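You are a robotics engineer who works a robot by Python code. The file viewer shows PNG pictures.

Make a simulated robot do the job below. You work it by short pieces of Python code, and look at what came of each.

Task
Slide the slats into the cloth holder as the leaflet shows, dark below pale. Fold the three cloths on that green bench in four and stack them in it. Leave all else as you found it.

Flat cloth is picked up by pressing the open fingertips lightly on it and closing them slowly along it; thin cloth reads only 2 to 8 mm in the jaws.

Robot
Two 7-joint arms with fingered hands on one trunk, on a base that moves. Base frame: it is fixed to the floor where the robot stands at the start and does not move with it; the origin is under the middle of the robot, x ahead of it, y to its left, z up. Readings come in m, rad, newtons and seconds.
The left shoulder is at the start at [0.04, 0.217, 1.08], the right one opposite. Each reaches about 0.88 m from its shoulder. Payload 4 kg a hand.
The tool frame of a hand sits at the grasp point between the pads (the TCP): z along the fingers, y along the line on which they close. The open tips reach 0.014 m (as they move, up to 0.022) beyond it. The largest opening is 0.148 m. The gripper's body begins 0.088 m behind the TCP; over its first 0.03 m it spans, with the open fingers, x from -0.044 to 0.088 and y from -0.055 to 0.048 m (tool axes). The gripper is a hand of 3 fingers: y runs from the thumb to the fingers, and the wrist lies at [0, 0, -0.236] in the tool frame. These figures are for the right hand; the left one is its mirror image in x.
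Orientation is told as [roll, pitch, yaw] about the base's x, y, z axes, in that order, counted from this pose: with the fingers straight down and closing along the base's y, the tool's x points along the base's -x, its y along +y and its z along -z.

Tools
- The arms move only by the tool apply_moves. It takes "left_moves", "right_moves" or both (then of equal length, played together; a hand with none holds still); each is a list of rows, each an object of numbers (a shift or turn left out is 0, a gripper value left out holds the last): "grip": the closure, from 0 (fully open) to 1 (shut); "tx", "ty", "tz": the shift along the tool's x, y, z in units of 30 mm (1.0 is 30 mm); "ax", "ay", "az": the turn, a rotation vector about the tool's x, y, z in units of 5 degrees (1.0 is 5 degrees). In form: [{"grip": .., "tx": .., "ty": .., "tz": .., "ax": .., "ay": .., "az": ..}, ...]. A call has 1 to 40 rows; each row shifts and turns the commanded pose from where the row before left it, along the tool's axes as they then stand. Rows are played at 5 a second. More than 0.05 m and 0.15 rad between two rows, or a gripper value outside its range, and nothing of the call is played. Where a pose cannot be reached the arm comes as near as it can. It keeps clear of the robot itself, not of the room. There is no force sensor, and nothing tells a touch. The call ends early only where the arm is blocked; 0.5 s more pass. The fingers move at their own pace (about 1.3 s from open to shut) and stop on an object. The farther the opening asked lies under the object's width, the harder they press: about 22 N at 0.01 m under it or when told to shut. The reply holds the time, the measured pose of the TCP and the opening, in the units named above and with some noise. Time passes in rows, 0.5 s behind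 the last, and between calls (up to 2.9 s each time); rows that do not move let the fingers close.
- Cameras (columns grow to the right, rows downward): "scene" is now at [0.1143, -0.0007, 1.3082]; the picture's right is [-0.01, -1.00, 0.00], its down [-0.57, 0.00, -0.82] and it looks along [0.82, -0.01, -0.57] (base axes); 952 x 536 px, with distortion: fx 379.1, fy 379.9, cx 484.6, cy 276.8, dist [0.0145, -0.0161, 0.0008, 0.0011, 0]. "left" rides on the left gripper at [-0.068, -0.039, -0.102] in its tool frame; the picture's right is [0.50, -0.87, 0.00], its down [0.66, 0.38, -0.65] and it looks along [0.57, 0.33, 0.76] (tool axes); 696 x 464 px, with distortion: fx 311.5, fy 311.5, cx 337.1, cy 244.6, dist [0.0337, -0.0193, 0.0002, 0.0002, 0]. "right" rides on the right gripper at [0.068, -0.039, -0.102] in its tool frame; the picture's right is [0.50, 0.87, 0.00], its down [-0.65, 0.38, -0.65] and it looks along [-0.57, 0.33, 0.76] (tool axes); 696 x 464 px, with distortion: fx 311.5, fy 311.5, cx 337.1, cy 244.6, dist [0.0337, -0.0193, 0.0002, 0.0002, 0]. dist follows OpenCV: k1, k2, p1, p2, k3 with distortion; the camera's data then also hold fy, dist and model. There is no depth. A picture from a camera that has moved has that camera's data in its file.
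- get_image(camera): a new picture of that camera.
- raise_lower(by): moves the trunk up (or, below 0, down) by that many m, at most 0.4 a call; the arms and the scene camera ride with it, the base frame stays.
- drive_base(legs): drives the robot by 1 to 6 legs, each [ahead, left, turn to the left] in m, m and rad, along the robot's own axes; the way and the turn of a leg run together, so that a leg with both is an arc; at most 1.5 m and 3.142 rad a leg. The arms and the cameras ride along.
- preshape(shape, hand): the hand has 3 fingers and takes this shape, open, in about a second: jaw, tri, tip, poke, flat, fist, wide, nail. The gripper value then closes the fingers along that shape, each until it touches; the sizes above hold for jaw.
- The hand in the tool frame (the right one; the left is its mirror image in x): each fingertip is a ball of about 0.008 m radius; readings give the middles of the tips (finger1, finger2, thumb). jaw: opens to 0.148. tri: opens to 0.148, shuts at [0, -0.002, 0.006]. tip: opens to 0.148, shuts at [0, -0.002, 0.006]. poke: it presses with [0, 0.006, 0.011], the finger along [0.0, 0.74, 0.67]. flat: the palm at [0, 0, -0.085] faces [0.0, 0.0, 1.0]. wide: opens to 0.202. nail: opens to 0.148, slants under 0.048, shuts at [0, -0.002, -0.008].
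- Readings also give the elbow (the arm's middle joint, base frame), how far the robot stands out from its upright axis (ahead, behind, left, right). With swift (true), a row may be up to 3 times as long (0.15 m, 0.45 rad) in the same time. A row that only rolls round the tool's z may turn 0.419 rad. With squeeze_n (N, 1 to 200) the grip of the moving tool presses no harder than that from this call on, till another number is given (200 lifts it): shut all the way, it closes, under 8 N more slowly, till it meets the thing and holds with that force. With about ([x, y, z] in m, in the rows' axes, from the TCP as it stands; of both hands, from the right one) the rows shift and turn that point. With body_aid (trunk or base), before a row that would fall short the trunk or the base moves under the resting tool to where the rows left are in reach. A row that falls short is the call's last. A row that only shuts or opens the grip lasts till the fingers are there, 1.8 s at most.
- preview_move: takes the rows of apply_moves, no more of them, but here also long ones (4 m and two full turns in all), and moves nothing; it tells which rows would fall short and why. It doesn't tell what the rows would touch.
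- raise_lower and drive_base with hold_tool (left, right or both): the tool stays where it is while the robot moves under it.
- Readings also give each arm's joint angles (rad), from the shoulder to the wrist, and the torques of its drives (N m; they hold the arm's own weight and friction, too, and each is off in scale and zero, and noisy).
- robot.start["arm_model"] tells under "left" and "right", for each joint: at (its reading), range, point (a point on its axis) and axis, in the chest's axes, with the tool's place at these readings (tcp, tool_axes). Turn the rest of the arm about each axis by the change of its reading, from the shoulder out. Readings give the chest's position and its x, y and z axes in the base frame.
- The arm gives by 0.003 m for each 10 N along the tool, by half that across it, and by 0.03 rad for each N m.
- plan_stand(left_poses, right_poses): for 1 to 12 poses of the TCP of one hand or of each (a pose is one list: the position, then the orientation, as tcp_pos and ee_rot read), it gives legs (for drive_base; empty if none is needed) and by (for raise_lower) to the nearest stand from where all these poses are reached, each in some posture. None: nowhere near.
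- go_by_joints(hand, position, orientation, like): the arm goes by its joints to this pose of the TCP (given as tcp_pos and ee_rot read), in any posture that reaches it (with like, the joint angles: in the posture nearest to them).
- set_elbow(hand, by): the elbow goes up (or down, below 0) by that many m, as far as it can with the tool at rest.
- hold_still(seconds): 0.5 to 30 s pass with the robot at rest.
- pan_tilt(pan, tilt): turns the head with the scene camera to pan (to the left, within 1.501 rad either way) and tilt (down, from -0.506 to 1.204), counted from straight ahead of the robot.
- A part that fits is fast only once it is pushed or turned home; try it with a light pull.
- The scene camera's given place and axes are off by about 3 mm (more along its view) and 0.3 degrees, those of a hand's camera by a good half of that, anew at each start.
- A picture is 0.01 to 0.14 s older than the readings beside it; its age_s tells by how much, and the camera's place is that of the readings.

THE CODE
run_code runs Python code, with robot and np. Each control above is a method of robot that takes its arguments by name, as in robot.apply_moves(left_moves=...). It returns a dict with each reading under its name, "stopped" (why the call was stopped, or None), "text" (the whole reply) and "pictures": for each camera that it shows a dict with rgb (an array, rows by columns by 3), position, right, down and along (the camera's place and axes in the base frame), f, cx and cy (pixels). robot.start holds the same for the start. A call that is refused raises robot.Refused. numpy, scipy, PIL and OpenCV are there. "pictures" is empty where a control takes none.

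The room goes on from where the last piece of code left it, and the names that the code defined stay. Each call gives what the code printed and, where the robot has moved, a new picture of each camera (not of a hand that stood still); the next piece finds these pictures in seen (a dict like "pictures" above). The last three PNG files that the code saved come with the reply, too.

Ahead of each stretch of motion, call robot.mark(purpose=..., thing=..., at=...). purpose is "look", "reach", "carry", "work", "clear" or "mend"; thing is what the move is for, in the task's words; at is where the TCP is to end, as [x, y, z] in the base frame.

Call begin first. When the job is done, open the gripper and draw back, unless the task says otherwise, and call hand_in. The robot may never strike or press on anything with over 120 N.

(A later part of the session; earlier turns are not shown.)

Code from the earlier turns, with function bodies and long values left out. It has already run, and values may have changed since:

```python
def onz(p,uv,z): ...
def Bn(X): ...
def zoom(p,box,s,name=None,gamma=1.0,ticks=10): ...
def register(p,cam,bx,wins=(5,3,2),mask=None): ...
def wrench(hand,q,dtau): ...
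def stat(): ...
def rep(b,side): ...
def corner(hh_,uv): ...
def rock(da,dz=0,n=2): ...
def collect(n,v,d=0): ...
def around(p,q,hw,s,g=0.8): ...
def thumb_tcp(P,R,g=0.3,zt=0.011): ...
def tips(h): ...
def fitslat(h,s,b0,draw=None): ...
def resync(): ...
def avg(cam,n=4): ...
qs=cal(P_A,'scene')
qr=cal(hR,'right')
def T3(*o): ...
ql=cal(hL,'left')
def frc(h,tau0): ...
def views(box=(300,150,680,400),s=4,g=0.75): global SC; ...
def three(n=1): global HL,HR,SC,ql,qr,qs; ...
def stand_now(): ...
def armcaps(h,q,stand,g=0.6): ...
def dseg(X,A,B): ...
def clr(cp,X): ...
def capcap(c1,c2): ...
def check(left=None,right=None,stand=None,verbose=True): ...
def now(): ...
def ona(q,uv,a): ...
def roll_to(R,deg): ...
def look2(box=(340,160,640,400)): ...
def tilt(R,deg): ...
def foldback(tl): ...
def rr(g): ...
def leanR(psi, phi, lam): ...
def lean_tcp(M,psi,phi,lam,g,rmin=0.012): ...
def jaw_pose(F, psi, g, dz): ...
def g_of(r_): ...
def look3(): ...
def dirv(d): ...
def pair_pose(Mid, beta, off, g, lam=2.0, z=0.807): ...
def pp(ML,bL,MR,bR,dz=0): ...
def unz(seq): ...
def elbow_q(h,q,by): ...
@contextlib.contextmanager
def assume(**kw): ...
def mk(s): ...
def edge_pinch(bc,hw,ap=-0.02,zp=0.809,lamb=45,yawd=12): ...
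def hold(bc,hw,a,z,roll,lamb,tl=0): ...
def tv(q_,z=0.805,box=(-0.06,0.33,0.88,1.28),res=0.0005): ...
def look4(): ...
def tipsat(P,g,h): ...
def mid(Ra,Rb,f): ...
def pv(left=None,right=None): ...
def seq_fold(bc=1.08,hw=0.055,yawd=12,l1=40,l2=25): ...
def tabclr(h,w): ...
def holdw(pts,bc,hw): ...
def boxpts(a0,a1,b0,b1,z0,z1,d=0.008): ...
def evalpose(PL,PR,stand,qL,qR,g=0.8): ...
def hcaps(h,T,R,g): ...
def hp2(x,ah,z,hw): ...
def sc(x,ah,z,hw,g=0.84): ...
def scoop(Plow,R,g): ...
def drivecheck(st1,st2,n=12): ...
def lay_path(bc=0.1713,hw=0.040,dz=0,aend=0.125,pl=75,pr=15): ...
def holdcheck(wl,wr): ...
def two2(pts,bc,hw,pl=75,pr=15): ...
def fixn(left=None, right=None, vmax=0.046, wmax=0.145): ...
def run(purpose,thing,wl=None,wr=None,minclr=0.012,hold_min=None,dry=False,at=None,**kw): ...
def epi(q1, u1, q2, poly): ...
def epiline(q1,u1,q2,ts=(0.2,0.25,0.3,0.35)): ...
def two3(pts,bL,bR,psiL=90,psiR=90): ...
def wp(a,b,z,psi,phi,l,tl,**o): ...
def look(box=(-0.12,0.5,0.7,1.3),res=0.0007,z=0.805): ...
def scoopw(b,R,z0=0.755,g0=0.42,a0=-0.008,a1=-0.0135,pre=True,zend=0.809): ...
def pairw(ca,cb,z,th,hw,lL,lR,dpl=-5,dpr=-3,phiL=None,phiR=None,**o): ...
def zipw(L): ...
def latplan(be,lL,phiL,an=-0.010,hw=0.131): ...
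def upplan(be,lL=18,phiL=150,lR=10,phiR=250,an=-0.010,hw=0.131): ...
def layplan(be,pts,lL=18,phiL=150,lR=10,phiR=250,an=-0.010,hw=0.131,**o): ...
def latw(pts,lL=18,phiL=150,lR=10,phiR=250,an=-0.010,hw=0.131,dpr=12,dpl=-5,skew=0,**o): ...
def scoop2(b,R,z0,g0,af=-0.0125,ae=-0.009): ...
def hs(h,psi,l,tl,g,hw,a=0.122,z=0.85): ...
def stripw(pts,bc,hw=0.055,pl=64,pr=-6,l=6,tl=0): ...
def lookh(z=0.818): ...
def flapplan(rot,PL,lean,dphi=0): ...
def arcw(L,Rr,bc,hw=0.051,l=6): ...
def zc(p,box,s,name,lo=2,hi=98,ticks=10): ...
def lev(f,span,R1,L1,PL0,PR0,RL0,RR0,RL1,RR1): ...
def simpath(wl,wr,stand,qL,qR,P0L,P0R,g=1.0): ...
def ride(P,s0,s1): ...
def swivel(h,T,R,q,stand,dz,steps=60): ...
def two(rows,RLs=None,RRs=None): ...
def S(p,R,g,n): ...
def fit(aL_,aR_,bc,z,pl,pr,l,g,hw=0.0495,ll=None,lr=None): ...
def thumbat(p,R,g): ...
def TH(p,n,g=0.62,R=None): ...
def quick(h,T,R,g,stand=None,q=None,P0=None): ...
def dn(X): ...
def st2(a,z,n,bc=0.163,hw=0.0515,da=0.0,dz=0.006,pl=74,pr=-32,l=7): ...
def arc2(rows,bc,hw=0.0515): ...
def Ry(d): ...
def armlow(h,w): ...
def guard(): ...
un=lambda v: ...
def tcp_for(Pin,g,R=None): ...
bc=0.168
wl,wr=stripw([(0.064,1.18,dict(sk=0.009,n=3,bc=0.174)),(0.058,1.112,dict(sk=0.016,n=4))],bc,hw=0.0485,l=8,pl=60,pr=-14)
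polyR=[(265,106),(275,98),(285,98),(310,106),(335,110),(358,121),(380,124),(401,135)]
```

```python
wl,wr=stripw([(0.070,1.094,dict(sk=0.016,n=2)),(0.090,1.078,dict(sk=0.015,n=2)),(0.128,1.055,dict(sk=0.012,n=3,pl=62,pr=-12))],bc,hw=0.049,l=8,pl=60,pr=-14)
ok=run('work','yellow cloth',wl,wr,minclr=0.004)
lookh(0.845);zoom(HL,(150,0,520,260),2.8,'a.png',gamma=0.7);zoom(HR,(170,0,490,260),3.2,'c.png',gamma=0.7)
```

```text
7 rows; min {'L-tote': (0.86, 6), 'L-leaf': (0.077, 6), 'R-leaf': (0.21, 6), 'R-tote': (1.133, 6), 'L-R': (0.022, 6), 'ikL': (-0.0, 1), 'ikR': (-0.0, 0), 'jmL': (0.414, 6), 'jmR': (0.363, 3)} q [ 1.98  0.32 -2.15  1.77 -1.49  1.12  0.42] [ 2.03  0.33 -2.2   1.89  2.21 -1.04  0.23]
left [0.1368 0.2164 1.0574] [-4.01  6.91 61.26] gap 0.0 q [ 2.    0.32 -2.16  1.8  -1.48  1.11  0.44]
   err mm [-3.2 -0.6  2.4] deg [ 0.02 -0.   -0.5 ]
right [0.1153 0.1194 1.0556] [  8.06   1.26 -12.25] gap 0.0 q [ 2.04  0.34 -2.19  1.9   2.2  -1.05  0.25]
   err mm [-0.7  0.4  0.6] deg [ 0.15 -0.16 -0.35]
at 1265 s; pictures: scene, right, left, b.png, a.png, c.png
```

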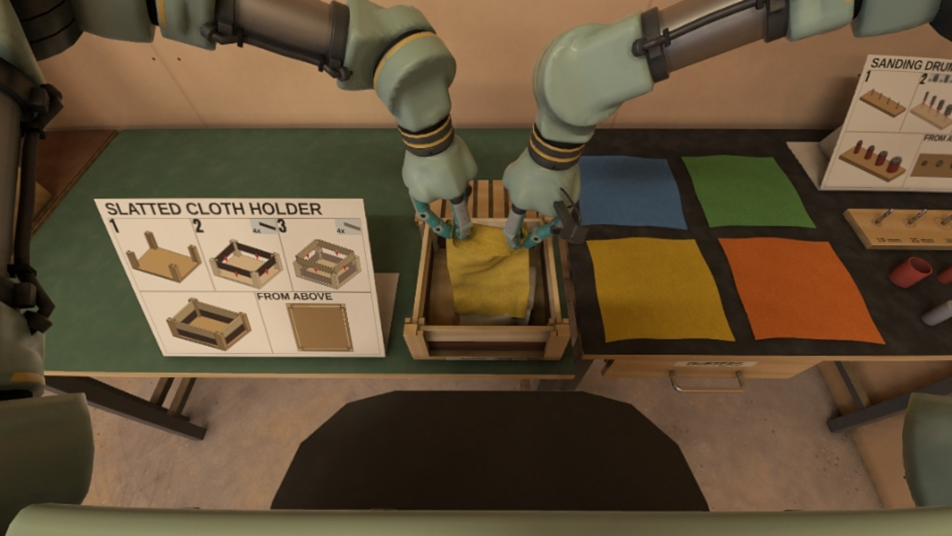

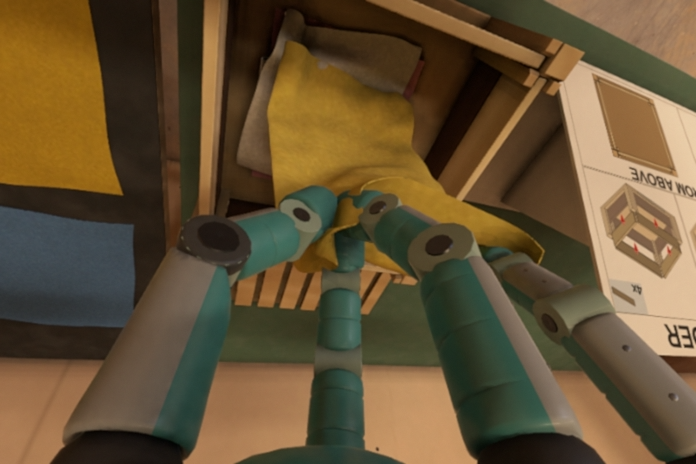

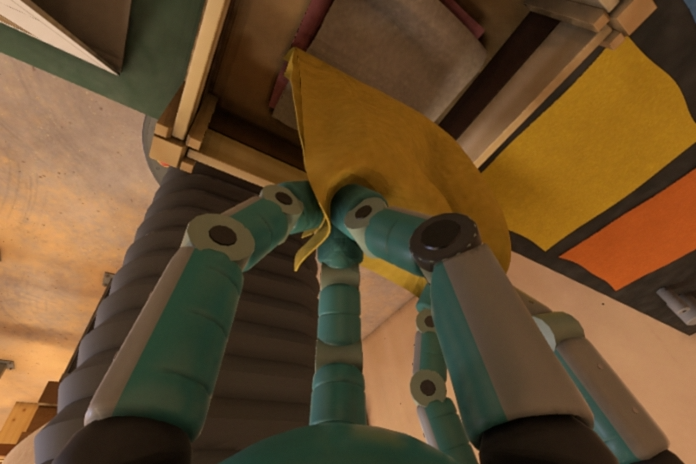

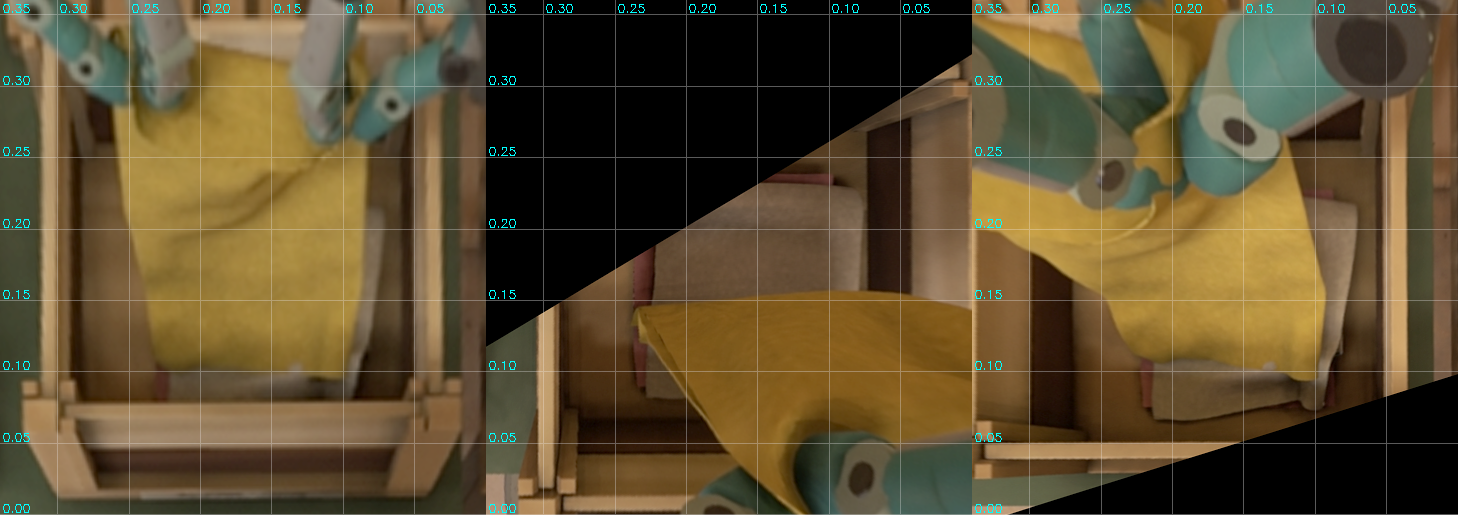

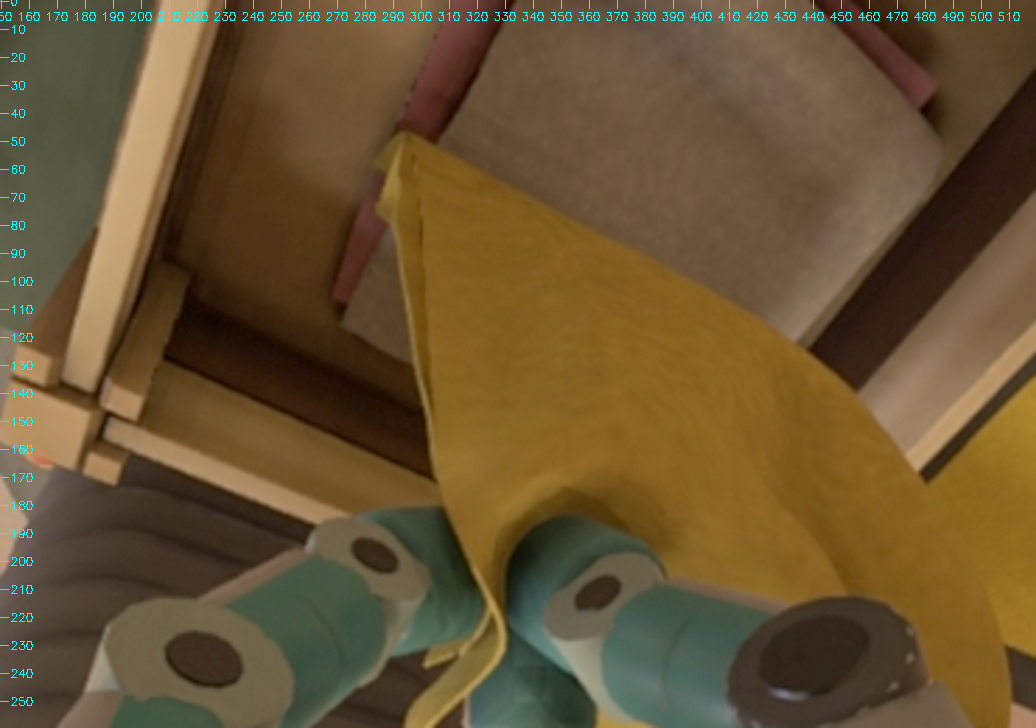

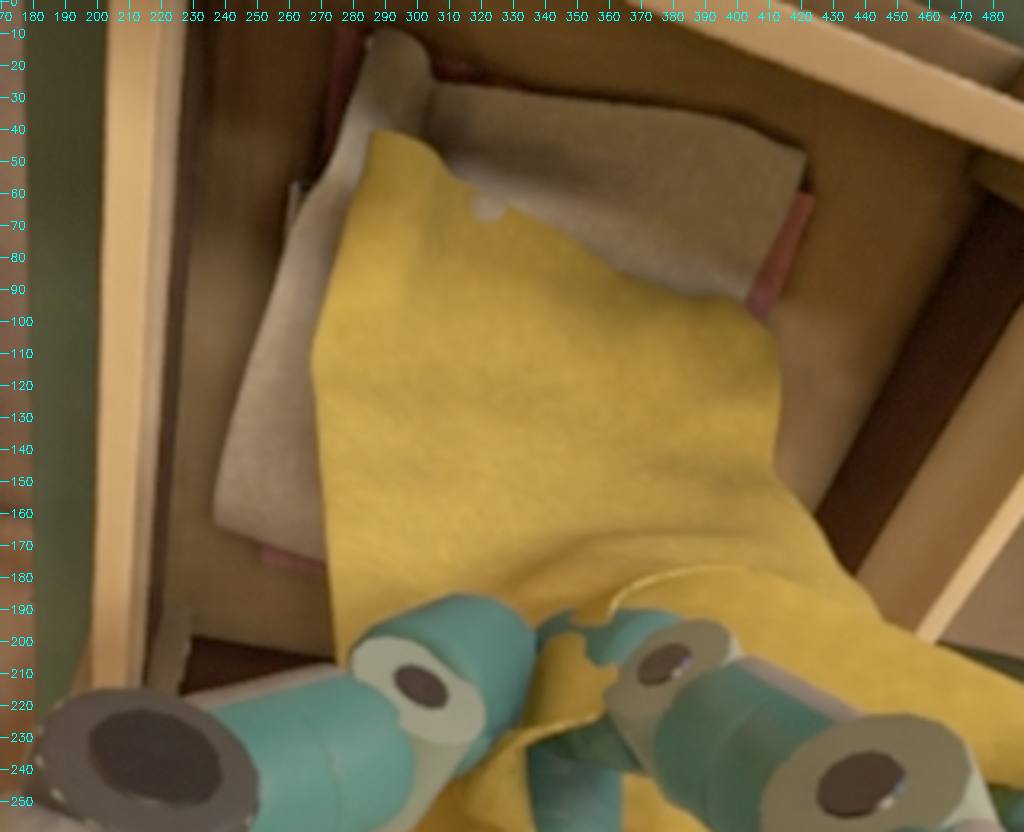

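```python
wl,wr=stripw([(0.18,1.015,dict(sk=0.008,n=3,pl=64,pr=-12)),(0.238,0.968,dict(sk=0.005,n=3,pl=66,pr=-14))],bc,hw=0.0495,l=7)
ok=run('work','yellow cloth',wl,wr,minclr=0.008)
lookh(0.845);zoom(HL,(150,0,520,260),2.8,'a.png',gamma=0.7);zoom(HR,(170,0,490,260),3.2,'c.png',gamma=0.7)
```

```text
6 rows; min {'L-tote': (0.861, 0), 'L-leaf': (0.064, 1), 'R-leaf': (0.188, 4), 'R-tote': (1.123, 5), 'L-R': (0.017, 5), 'ikL': (-0.0, 5), 'ikR': (-0.0, 5), 'jmL': (0.377, 4), 'jmR': (0.374, 0)} q [ 1.72  0.17 -2.19  1.21 -1.42  1.16  0.11] [ 1.72  0.22 -2.16  1.3   2.29 -1.16 -0.08]
left [0.2402 0.2166 0.9708] [-2.92  6.61 65.57] gap 0.0 q [ 1.74  0.18 -2.18  1.25 -1.42  1.16  0.13]
   err mm [-2.8 -0.9  2.8] deg [-0.23  0.27 -0.28]
right [0.2334 0.1201 0.9683] [  6.87   1.51 -13.98] gap 0.0 q [ 1.74  0.22 -2.16  1.32  2.29 -1.16 -0.07]
   err mm [0.4 1.6 0.3] deg [ 0.04  0.05 -0.07]
at 1267 s; pictures: scene, right, left, b.png, a.png, c.png
```

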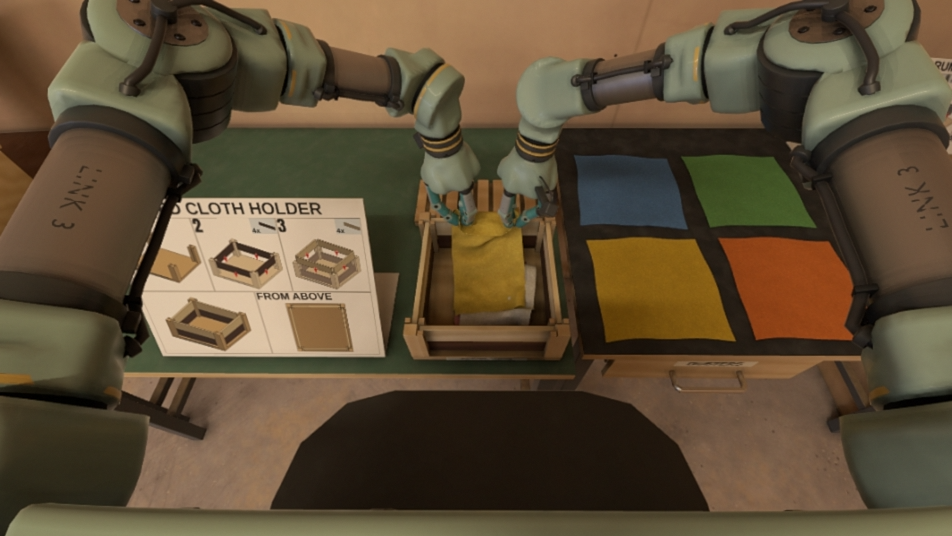

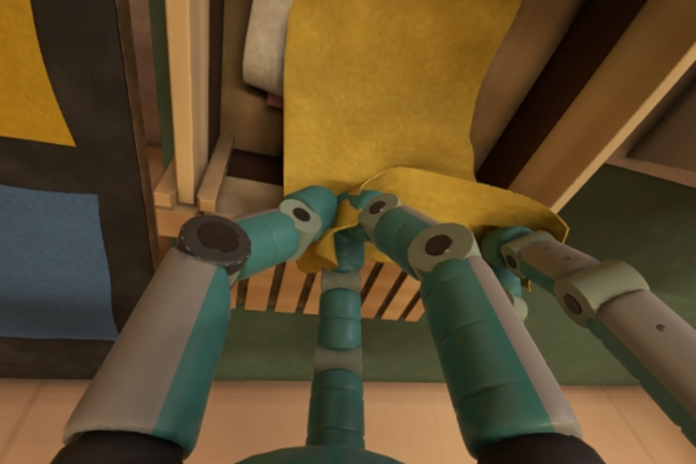

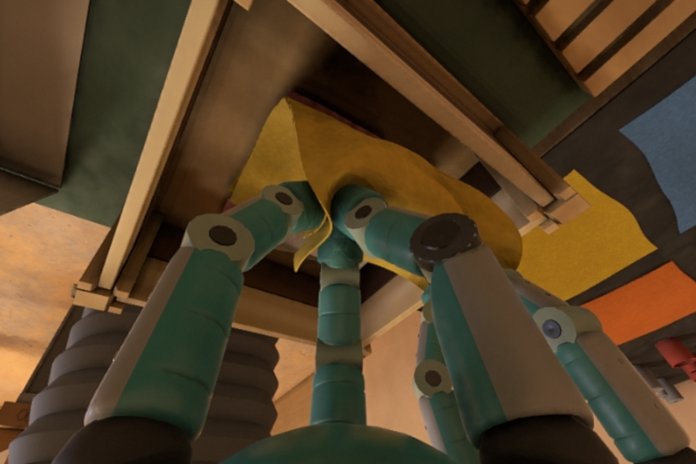

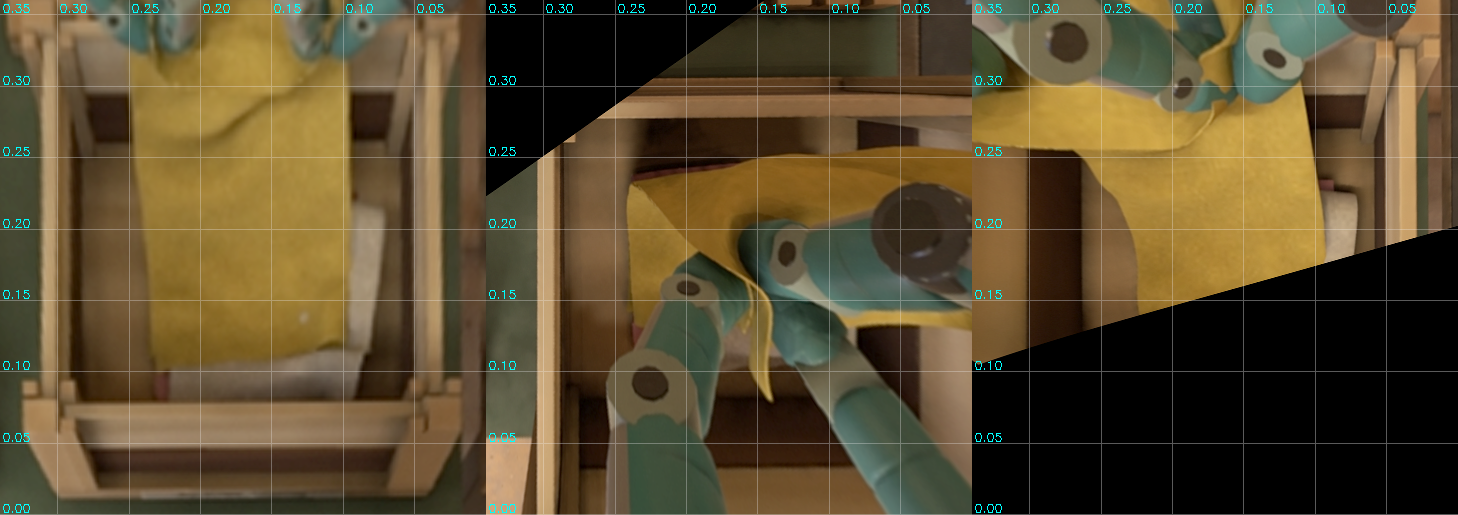

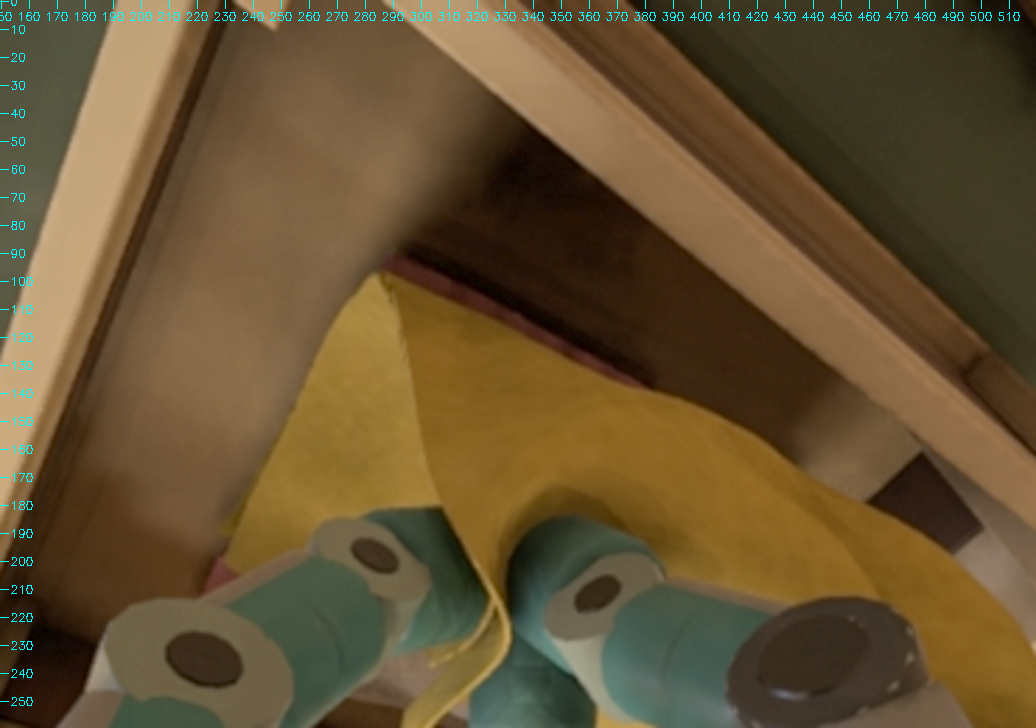

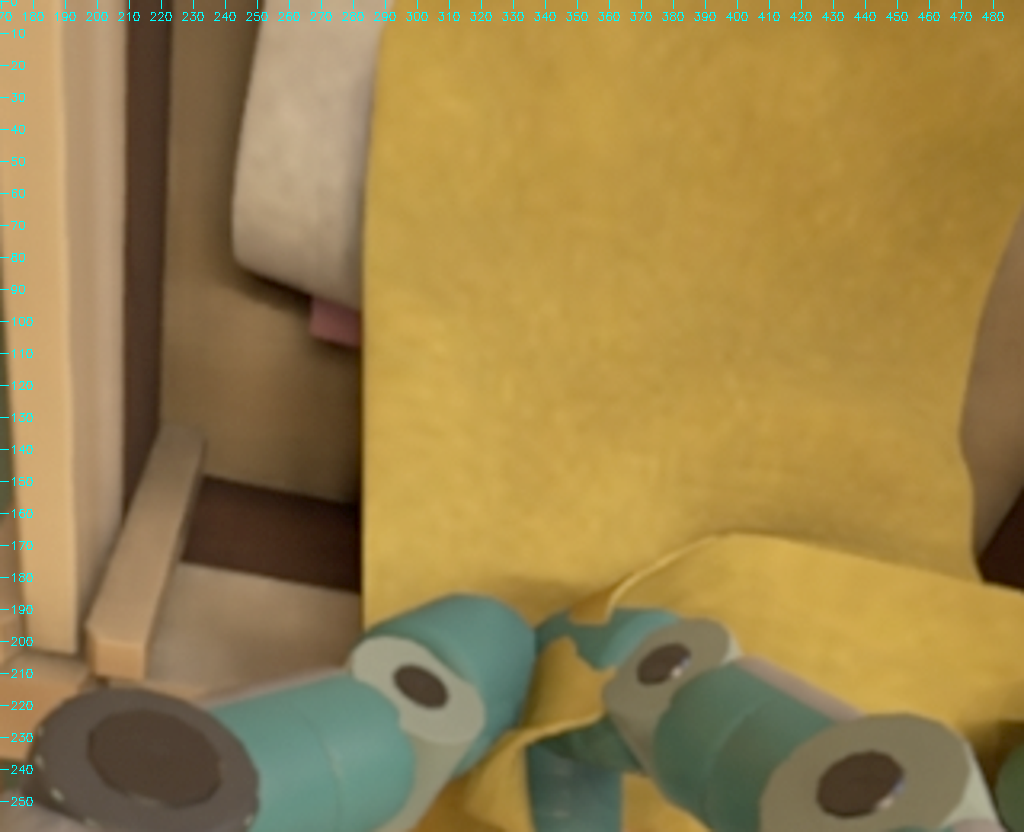

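```python
zc(SC,(435,270,550,335),9,'a.png')
print(T3((qs,(456,313)),(ql,(231,196))), T3((qs,(453,262)),(ql,(287,97))))
import itertools
res=[]
for bc_,pl,pr,ll,lr in itertools.product((0.168,0.172),(64,72,80),(-14,-24,-34,-42),(4,7,10),(0,3,6)):
    f1=fit(0.135,0.135,bc_,0.872,pl,pr,7,1.0,hw=0.0505,ll=ll,lr=lr);f2=fit(0.135,0.135,bc_,0.874,pl,pr,7,0.76,hw=0.0505,ll=ll,lr=lr)
    res.append((min(f1.min(),f2.min()),bc_,pl,pr,ll,lr,f1,f2))
res.sort(key=lambda r:-r[0])
for r_ in res[:14]: print(r_)
```

```text
(array([0.1177, 0.2314, 0.8183]), [array([-0.3,  0.1]), array([0.6, 0.2])]) (array([0.2294, 0.2389, 0.8368]), [array([ 1.5, -0.4]), array([-4.4, -1.7])])
(np.float64(0.002), 0.168, 64, -34, 4, 6, array([0.004, 0.004, 0.01 ]), array([0.002, 0.002, 0.007]))
(np.float64(0.002), 0.168, 64, -42, 4, 6, array([0.004, 0.009, 0.01 ]), array([0.002, 0.006, 0.01 ]))
(np.float64(0.002), 0.168, 72, -42, 4, 6, array([0.005, 0.009, 0.006]), array([0.003, 0.006, 0.002]))
(np.float64(-0.0), 0.168, 64, -24, 4, 3, array([ 0.004,  0.003, -0.   ]), array([ 0.002,  0.001, -0.   ]))
(np.float64(-0.0), 0.168, 64, -34, 4, 3, array([ 0.004,  0.007, -0.   ]), array([ 0.002,  0.005, -0.   ]))
(np.float64(-0.0), 0.168, 64, -42, 4, 3, array([ 0.004,  0.011, -0.   ]), array([ 0.002,  0.009, -0.   ]))
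(np.float64(-0.0), 0.168, 72, -14, 7, 0, array([ 0.003,  0.003, -0.   ]), array([-0.   ,  0.002, -0.   ]))
(np.float64(-0.0), 0.168, 72, -24, 7, 3, array([0.003, 0.003, 0.006]), array([-0.   ,  0.001,  0.001]))
(np.float64(0.0), 0.168, 72, -34, 4, 6, array([0.005, 0.004, 0.005]), array([0.003, 0.002, 0.   ]))
(np.float64(0.0), 0.168, 72, -34, 7, 3, array([0.003, 0.007, 0.005]), array([-0.   ,  0.005,  0.   ]))
(np.float64(-0.0), 0.168, 72, -34, 7, 6, array([0.003, 0.004, 0.007]), array([-0.   ,  0.002,  0.002]))
(np.float64(-0.0), 0.168, 72, -42, 4, 3, array([ 0.005,  0.011, -0.   ]), array([ 0.003,  0.009, -0.   ]))
(np.float64(-0.0), 0.168, 72, -42, 7, 0, array([ 0.003,  0.013, -0.   ]), array([-0.   ,  0.012, -0.   ]))
(np.float64(-0.0), 0.168, 72, -42, 7, 3, array([0.003, 0.011, 0.006]), array([-0.   ,  0.009,  0.002]))
at 1267 s; pictures: a.png
```

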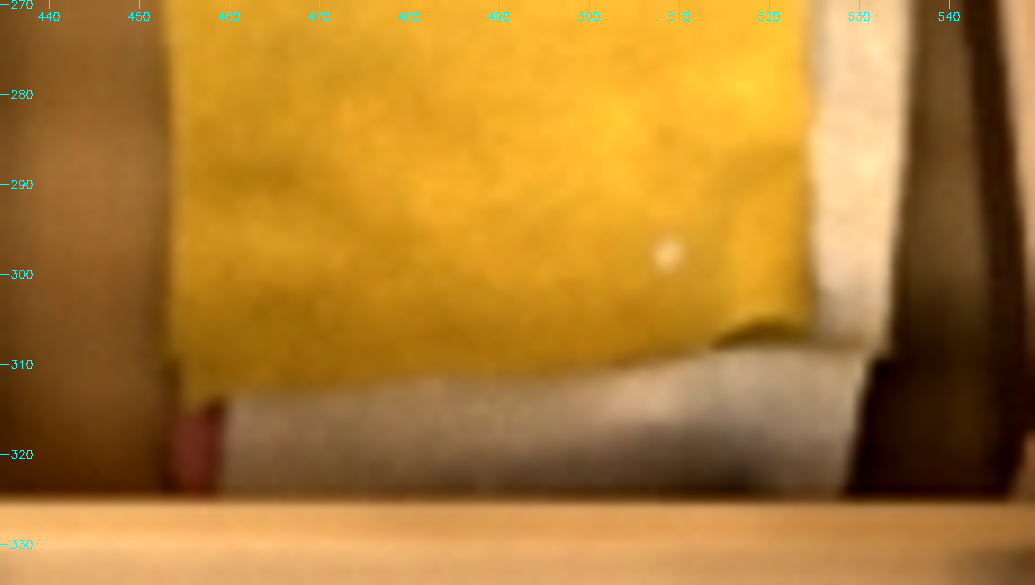

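```python
def hp(aL_,zL_,aR_,zR_,n,pl=68,pr=-36,ll=4,lr=6,bc=0.167,hw=0.0505,**o):
    return (np.array([aL_,bc+hw,zL_]),leanR(pl,92,ll),dict(n=n,**o)),(np.array([aR_,bc-hw,zR_]),leanR(pr,268,lr),dict(n=n,**o))
ws=[hp(0.207,0.932,0.199,0.934,3,pr=-28,ll=5,lr=6.5),hp(0.172,0.896,0.165,0.900,3)]
wl=[w[0] for w in ws];wr=[w[1] for w in ws]
print(holdcheck(wl,wr))
ok=run('work','yellow cloth',wl,wr,minclr=0.003,hold_min=0.002)
lookh(0.84);zoom(HL,(150,0,560,300),2.5,'a.png',gamma=0.7);zc(SC,(420,230,560,335),7,'c.png')
```

```text
[array([0.054, 0.056, 0.049, 0.04 , 0.03 , 0.02 ]), array([0.061, 0.054, 0.047, 0.038, 0.03 , 0.022])]
6 rows; min {'L-tote': (0.855, 5), 'L-leaf': (0.064, 4), 'R-leaf': (0.18, 5), 'R-tote': (1.112, 5), 'L-R': (0.006, 5), 'ikL': (-0.0, 0), 'ikR': (-0.0, 5), 'jmL': (0.28, 5), 'jmR': (0.192, 5)} q [ 1.67  0.17 -2.29  1.49 -1.6   0.96  0.53] [ 1.73  0.19 -2.37  1.56  2.06 -0.83  0.47]
holder [0.02  0.022]
left [0.1715 0.2151 0.8988] [-1.8   4.26 67.53] gap 0.0 q [ 1.66  0.21 -2.23  1.52 -1.66  1.01  0.55]
   err mm [-0.5 -2.4  2.8] deg [-0.62  0.07 -0.4 ]
right [0.1673 0.1195 0.9005] [  5.32   3.18 -35.71] gap 0.0 q [ 1.64  0.27 -2.17  1.58  1.94 -1.03  0.59]
   err mm [2.3 3.  0.5] deg [ 0.18 -0.33  0.12]
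at 1269 s; pictures: scene, right, left, b.png, a.png, c.png
```

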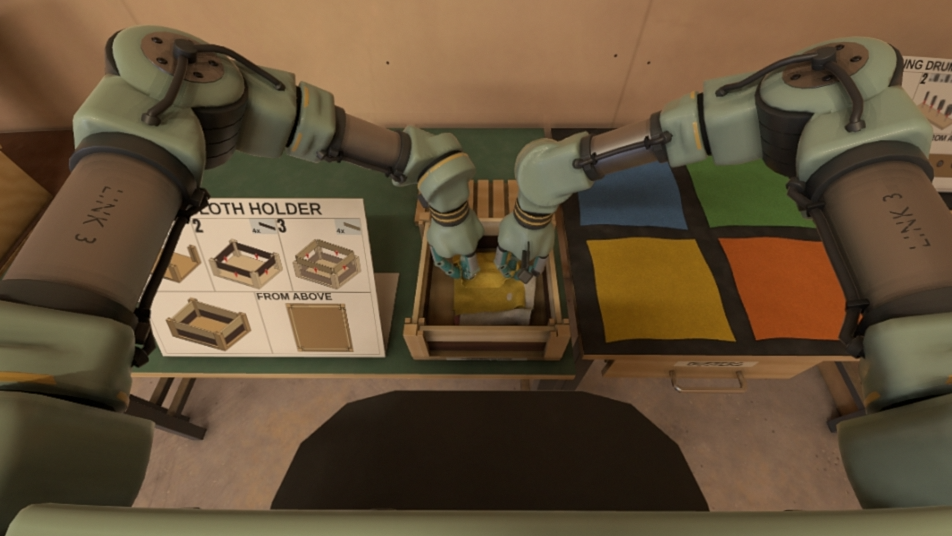

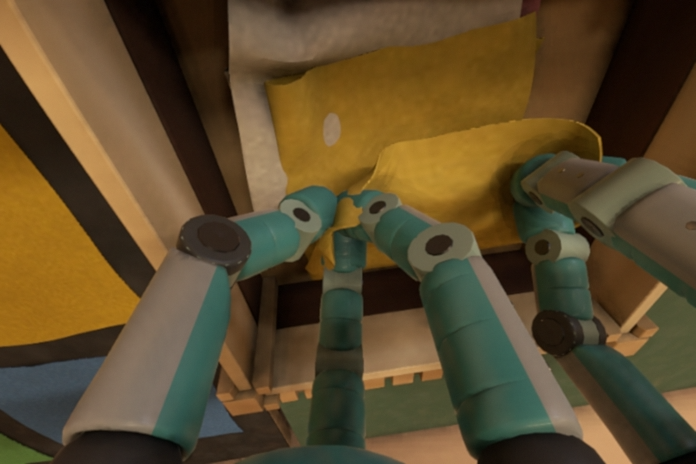

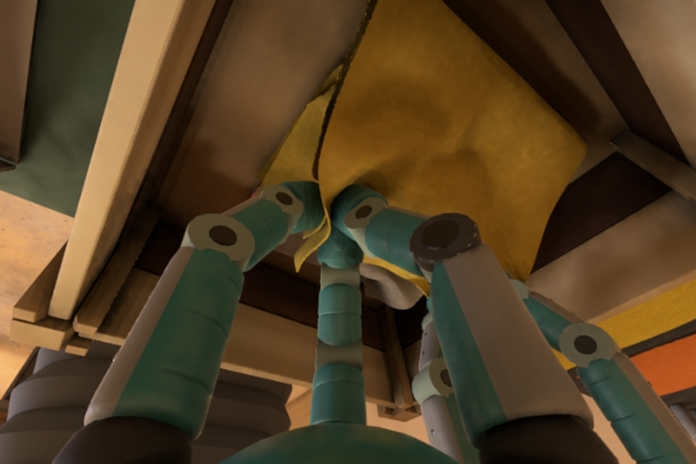

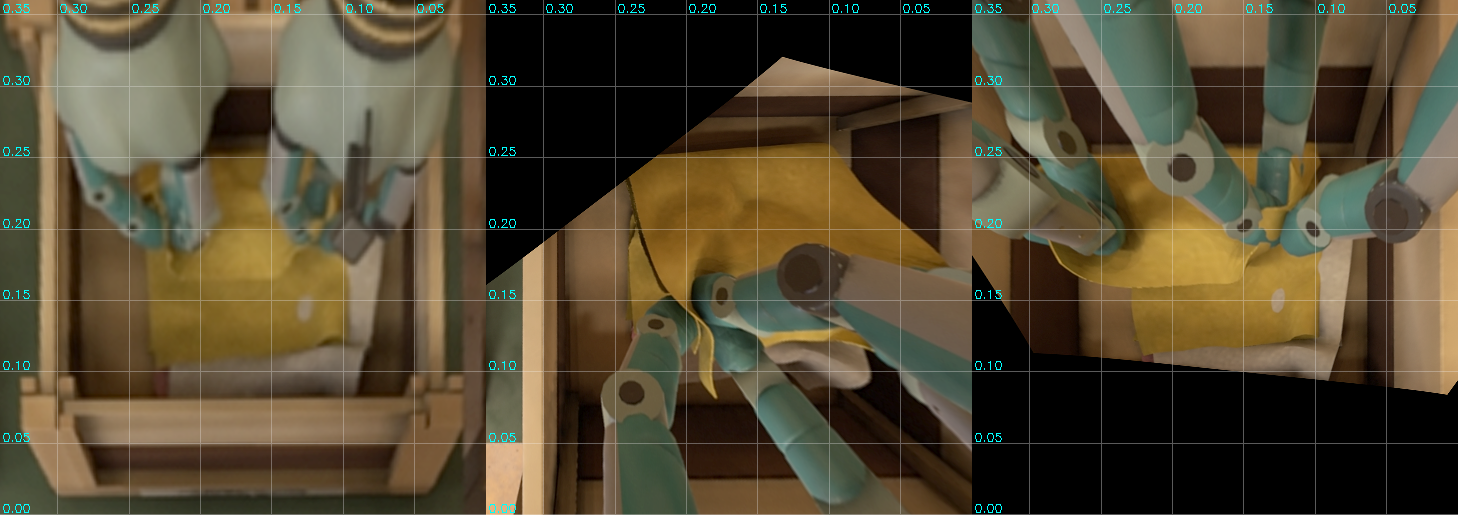

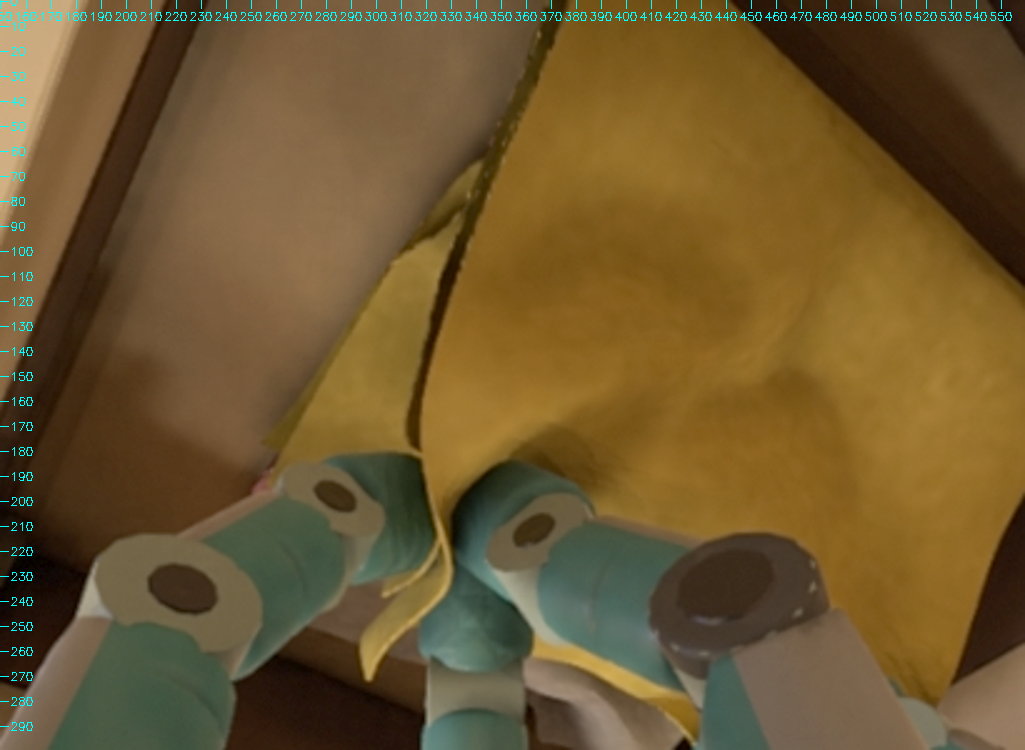

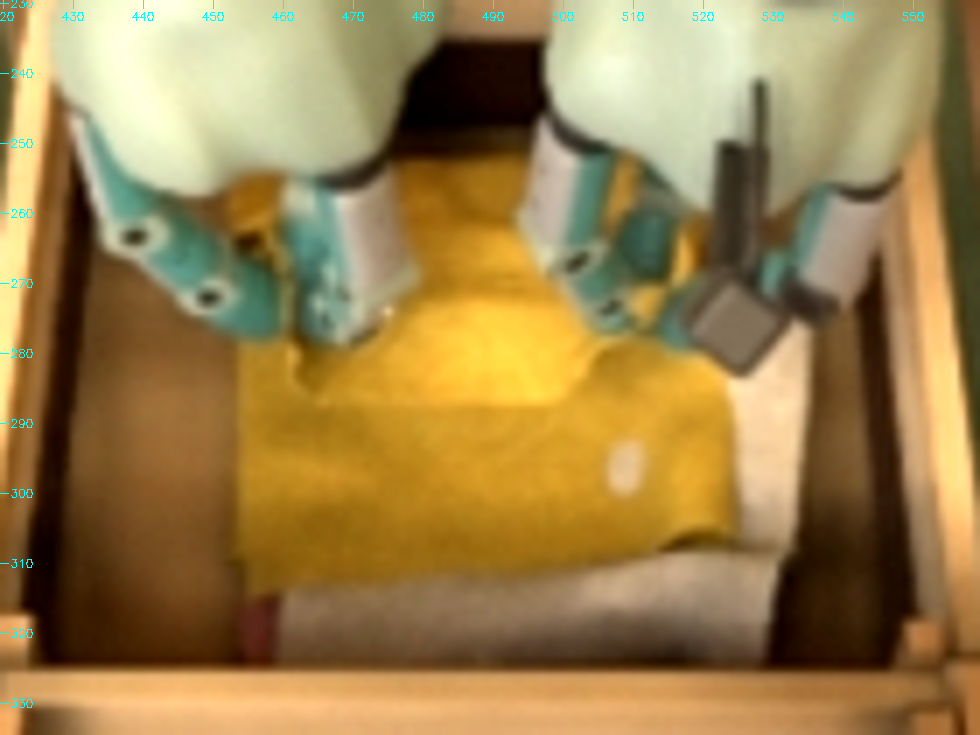

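```python
ws=[hp(0.153,0.872,0.144,0.879,2),hp(0.143,0.858,0.134,0.866,2)]
wl=[w[0] for w in ws];wr=[w[1] for w in ws]
print(holdcheck(wl,wr))
ok=run('work','yellow cloth',wl,wr,minclr=0.003,hold_min=0.0)
lookh(0.84);zoom(HL,(150,0,560,300),2.5,'a.png',gamma=0.7);zc(SC,(420,230,560,335),7,'c.png')
```

```text
[array([0.011, 0.006, 0.005, 0.005]), array([0.014, 0.007, 0.005, 0.004])]
4 rows; min {'L-tote': (0.839, 3), 'L-leaf': (0.057, 3), 'R-leaf': (0.179, 3), 'R-tote': (1.112, 3), 'L-R': (0.005, 1), 'ikL': (-0.0, 3), 'ikR': (-0.0, 3), 'jmL': (0.291, 3), 'jmR': (0.343, 3)} q [ 1.59  0.19 -2.27  1.55 -1.75  0.94  0.68] [ 1.58  0.27 -2.22  1.64  1.81 -0.96  0.69]
holder [0.005 0.004]
left [0.1432 0.2147 0.8611] [-1.62  4.03 67.92] gap 0.0 q [ 1.58  0.22 -2.22  1.58 -1.82  0.99  0.69]
   err mm [ 0.2 -2.8  3.1] deg [-0.35  0.15 -0.03]
right [0.1349 0.1174 0.8673] [  5.33   3.24 -35.66] gap 0.0 q [ 1.58  0.28 -2.2   1.66  1.78 -0.98  0.71]
   err mm [0.9 0.9 1.3] deg [ 0.22 -0.29  0.18]
at 1270 s; pictures: scene, right, left, b.png, a.png, c.png
```

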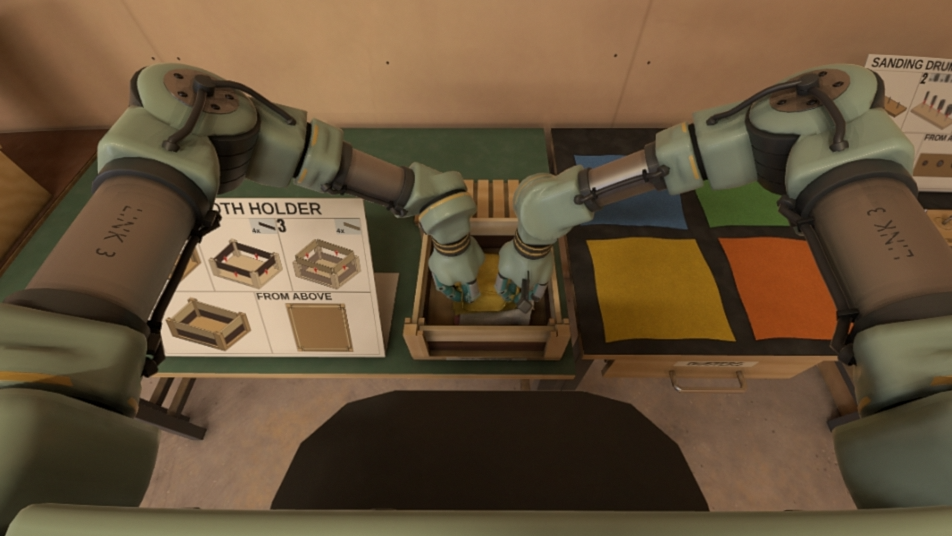

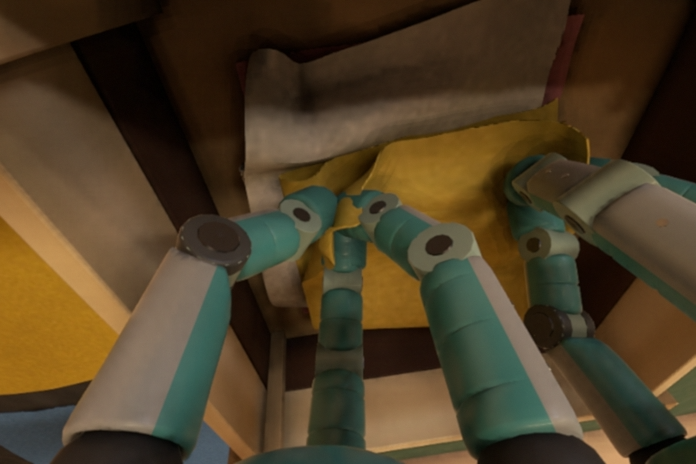

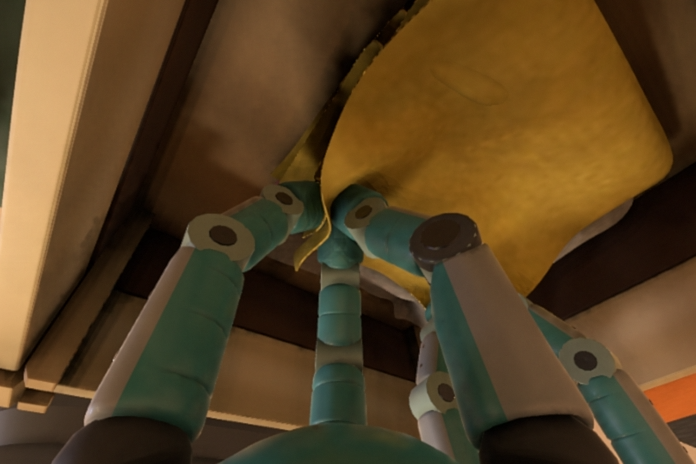

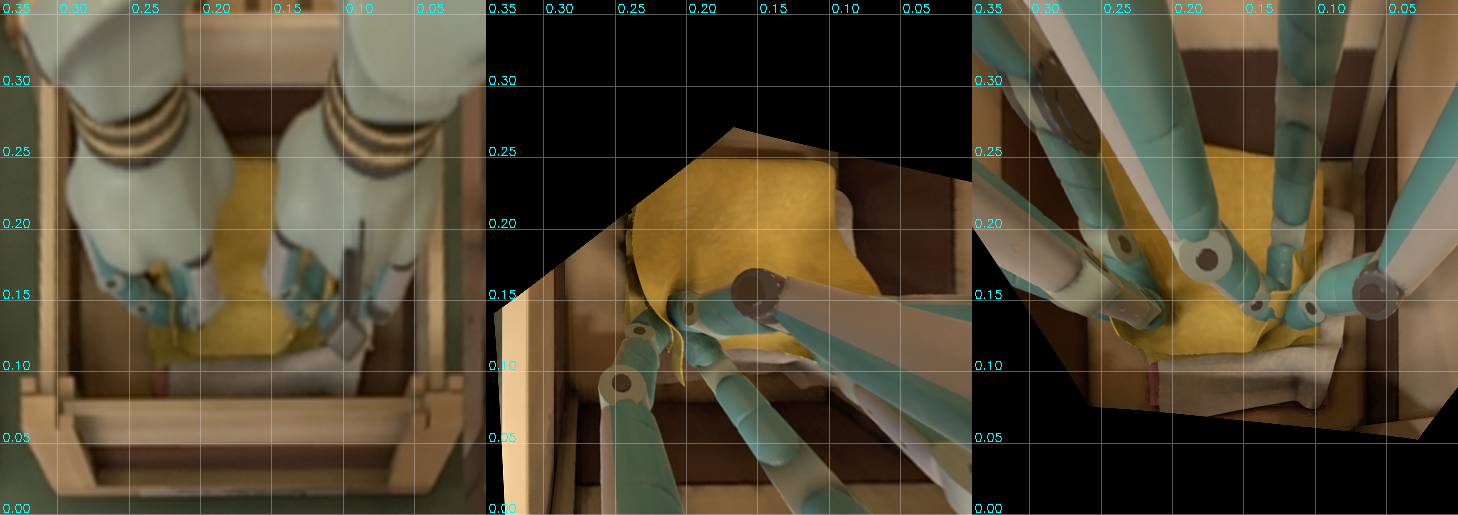

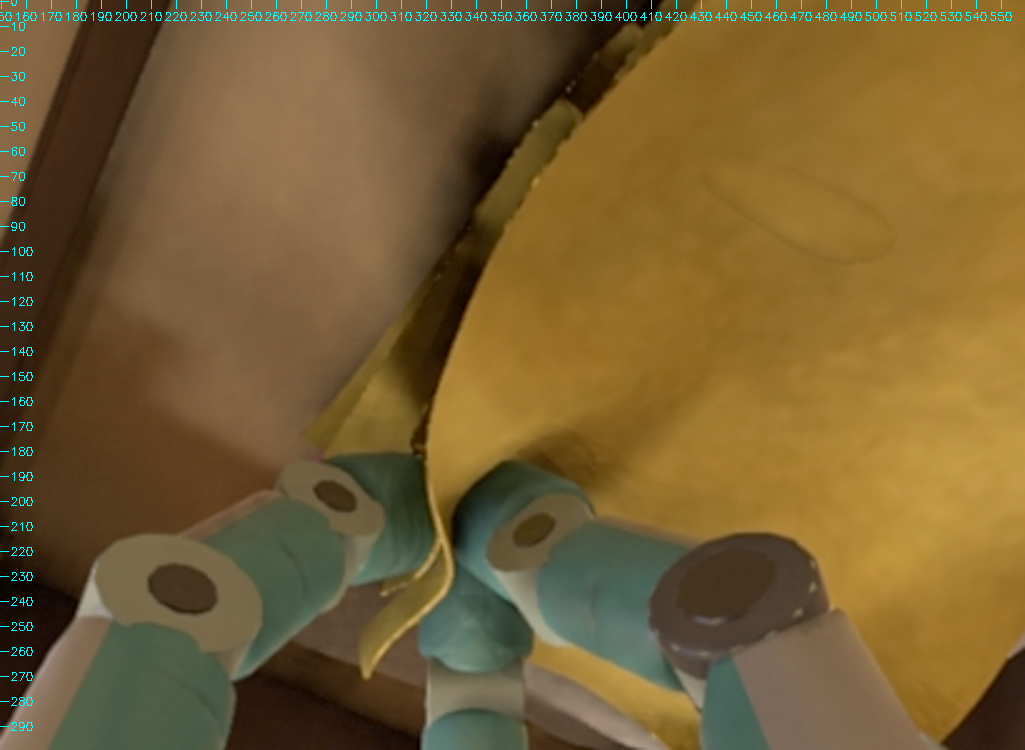

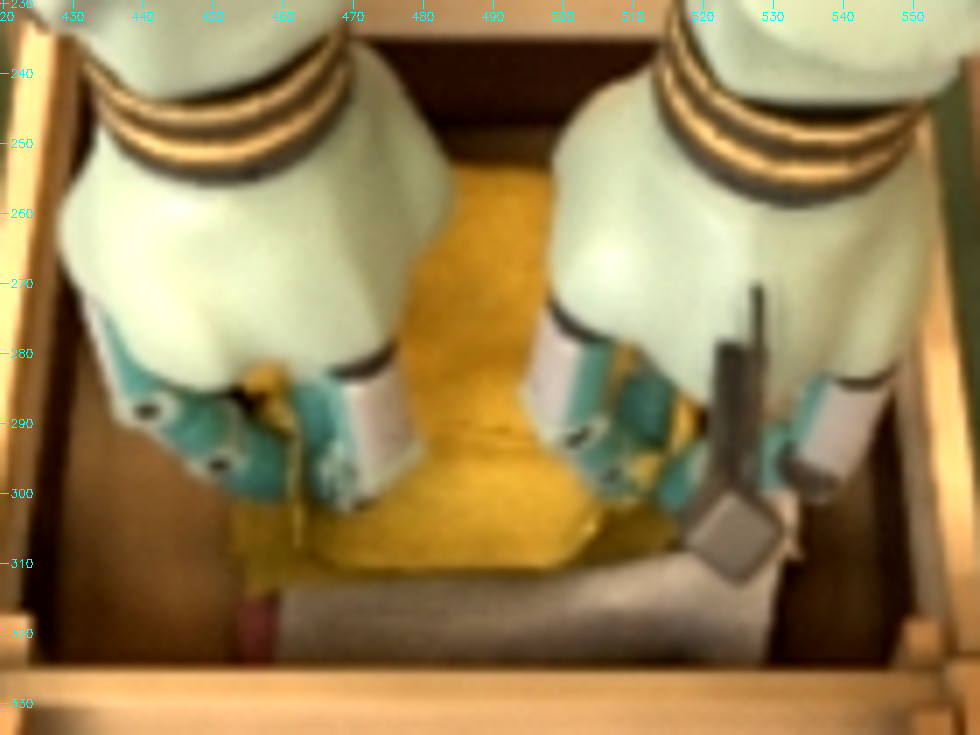

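```python
ws=[hp(0.143,0.861,0.134,0.869,2,g=0.75),hp(0.143,0.863,0.134,0.871,3,g=0.74)]
wl=[w[0] for w in ws];wr=[w[1] for w in ws]
print(holdcheck(wl,wr))
ok=run('clear','yellow cloth',wl,wr,minclr=0.001,hold_min=-0.001)
zoom(HL,(170,60,520,330),3,'a.png',gamma=0.7);zoom(HR,(190,60,640,350),2.4,'b.png',gamma=0.7);zc(SC,(420,230,560,335),7,'c.png')
```

```text
[array([0.003, 0.002, 0.001, 0.001, 0.001]), array([0.002, 0.001, 0.001, 0.001, 0.001])]
5 rows; min {'L-tote': (0.83, 0), 'L-leaf': (0.056, 0), 'R-leaf': (0.175, 4), 'R-tote': (1.108, 4), 'L-R': (0.0, 4), 'ikL': (-0.0, 0), 'ikR': (-0.0, 0), 'jmL': (0.339, 0), 'jmR': (0.37, 0)} q [ 1.57  0.22 -2.22  1.56 -1.8   0.99  0.67] [ 1.58  0.28 -2.19  1.65  1.81 -0.99  0.7 ]
holder [0.001 0.   ]
NOT RUN
at 1270 s; pictures: scene, a.png, b.png, c.png
```

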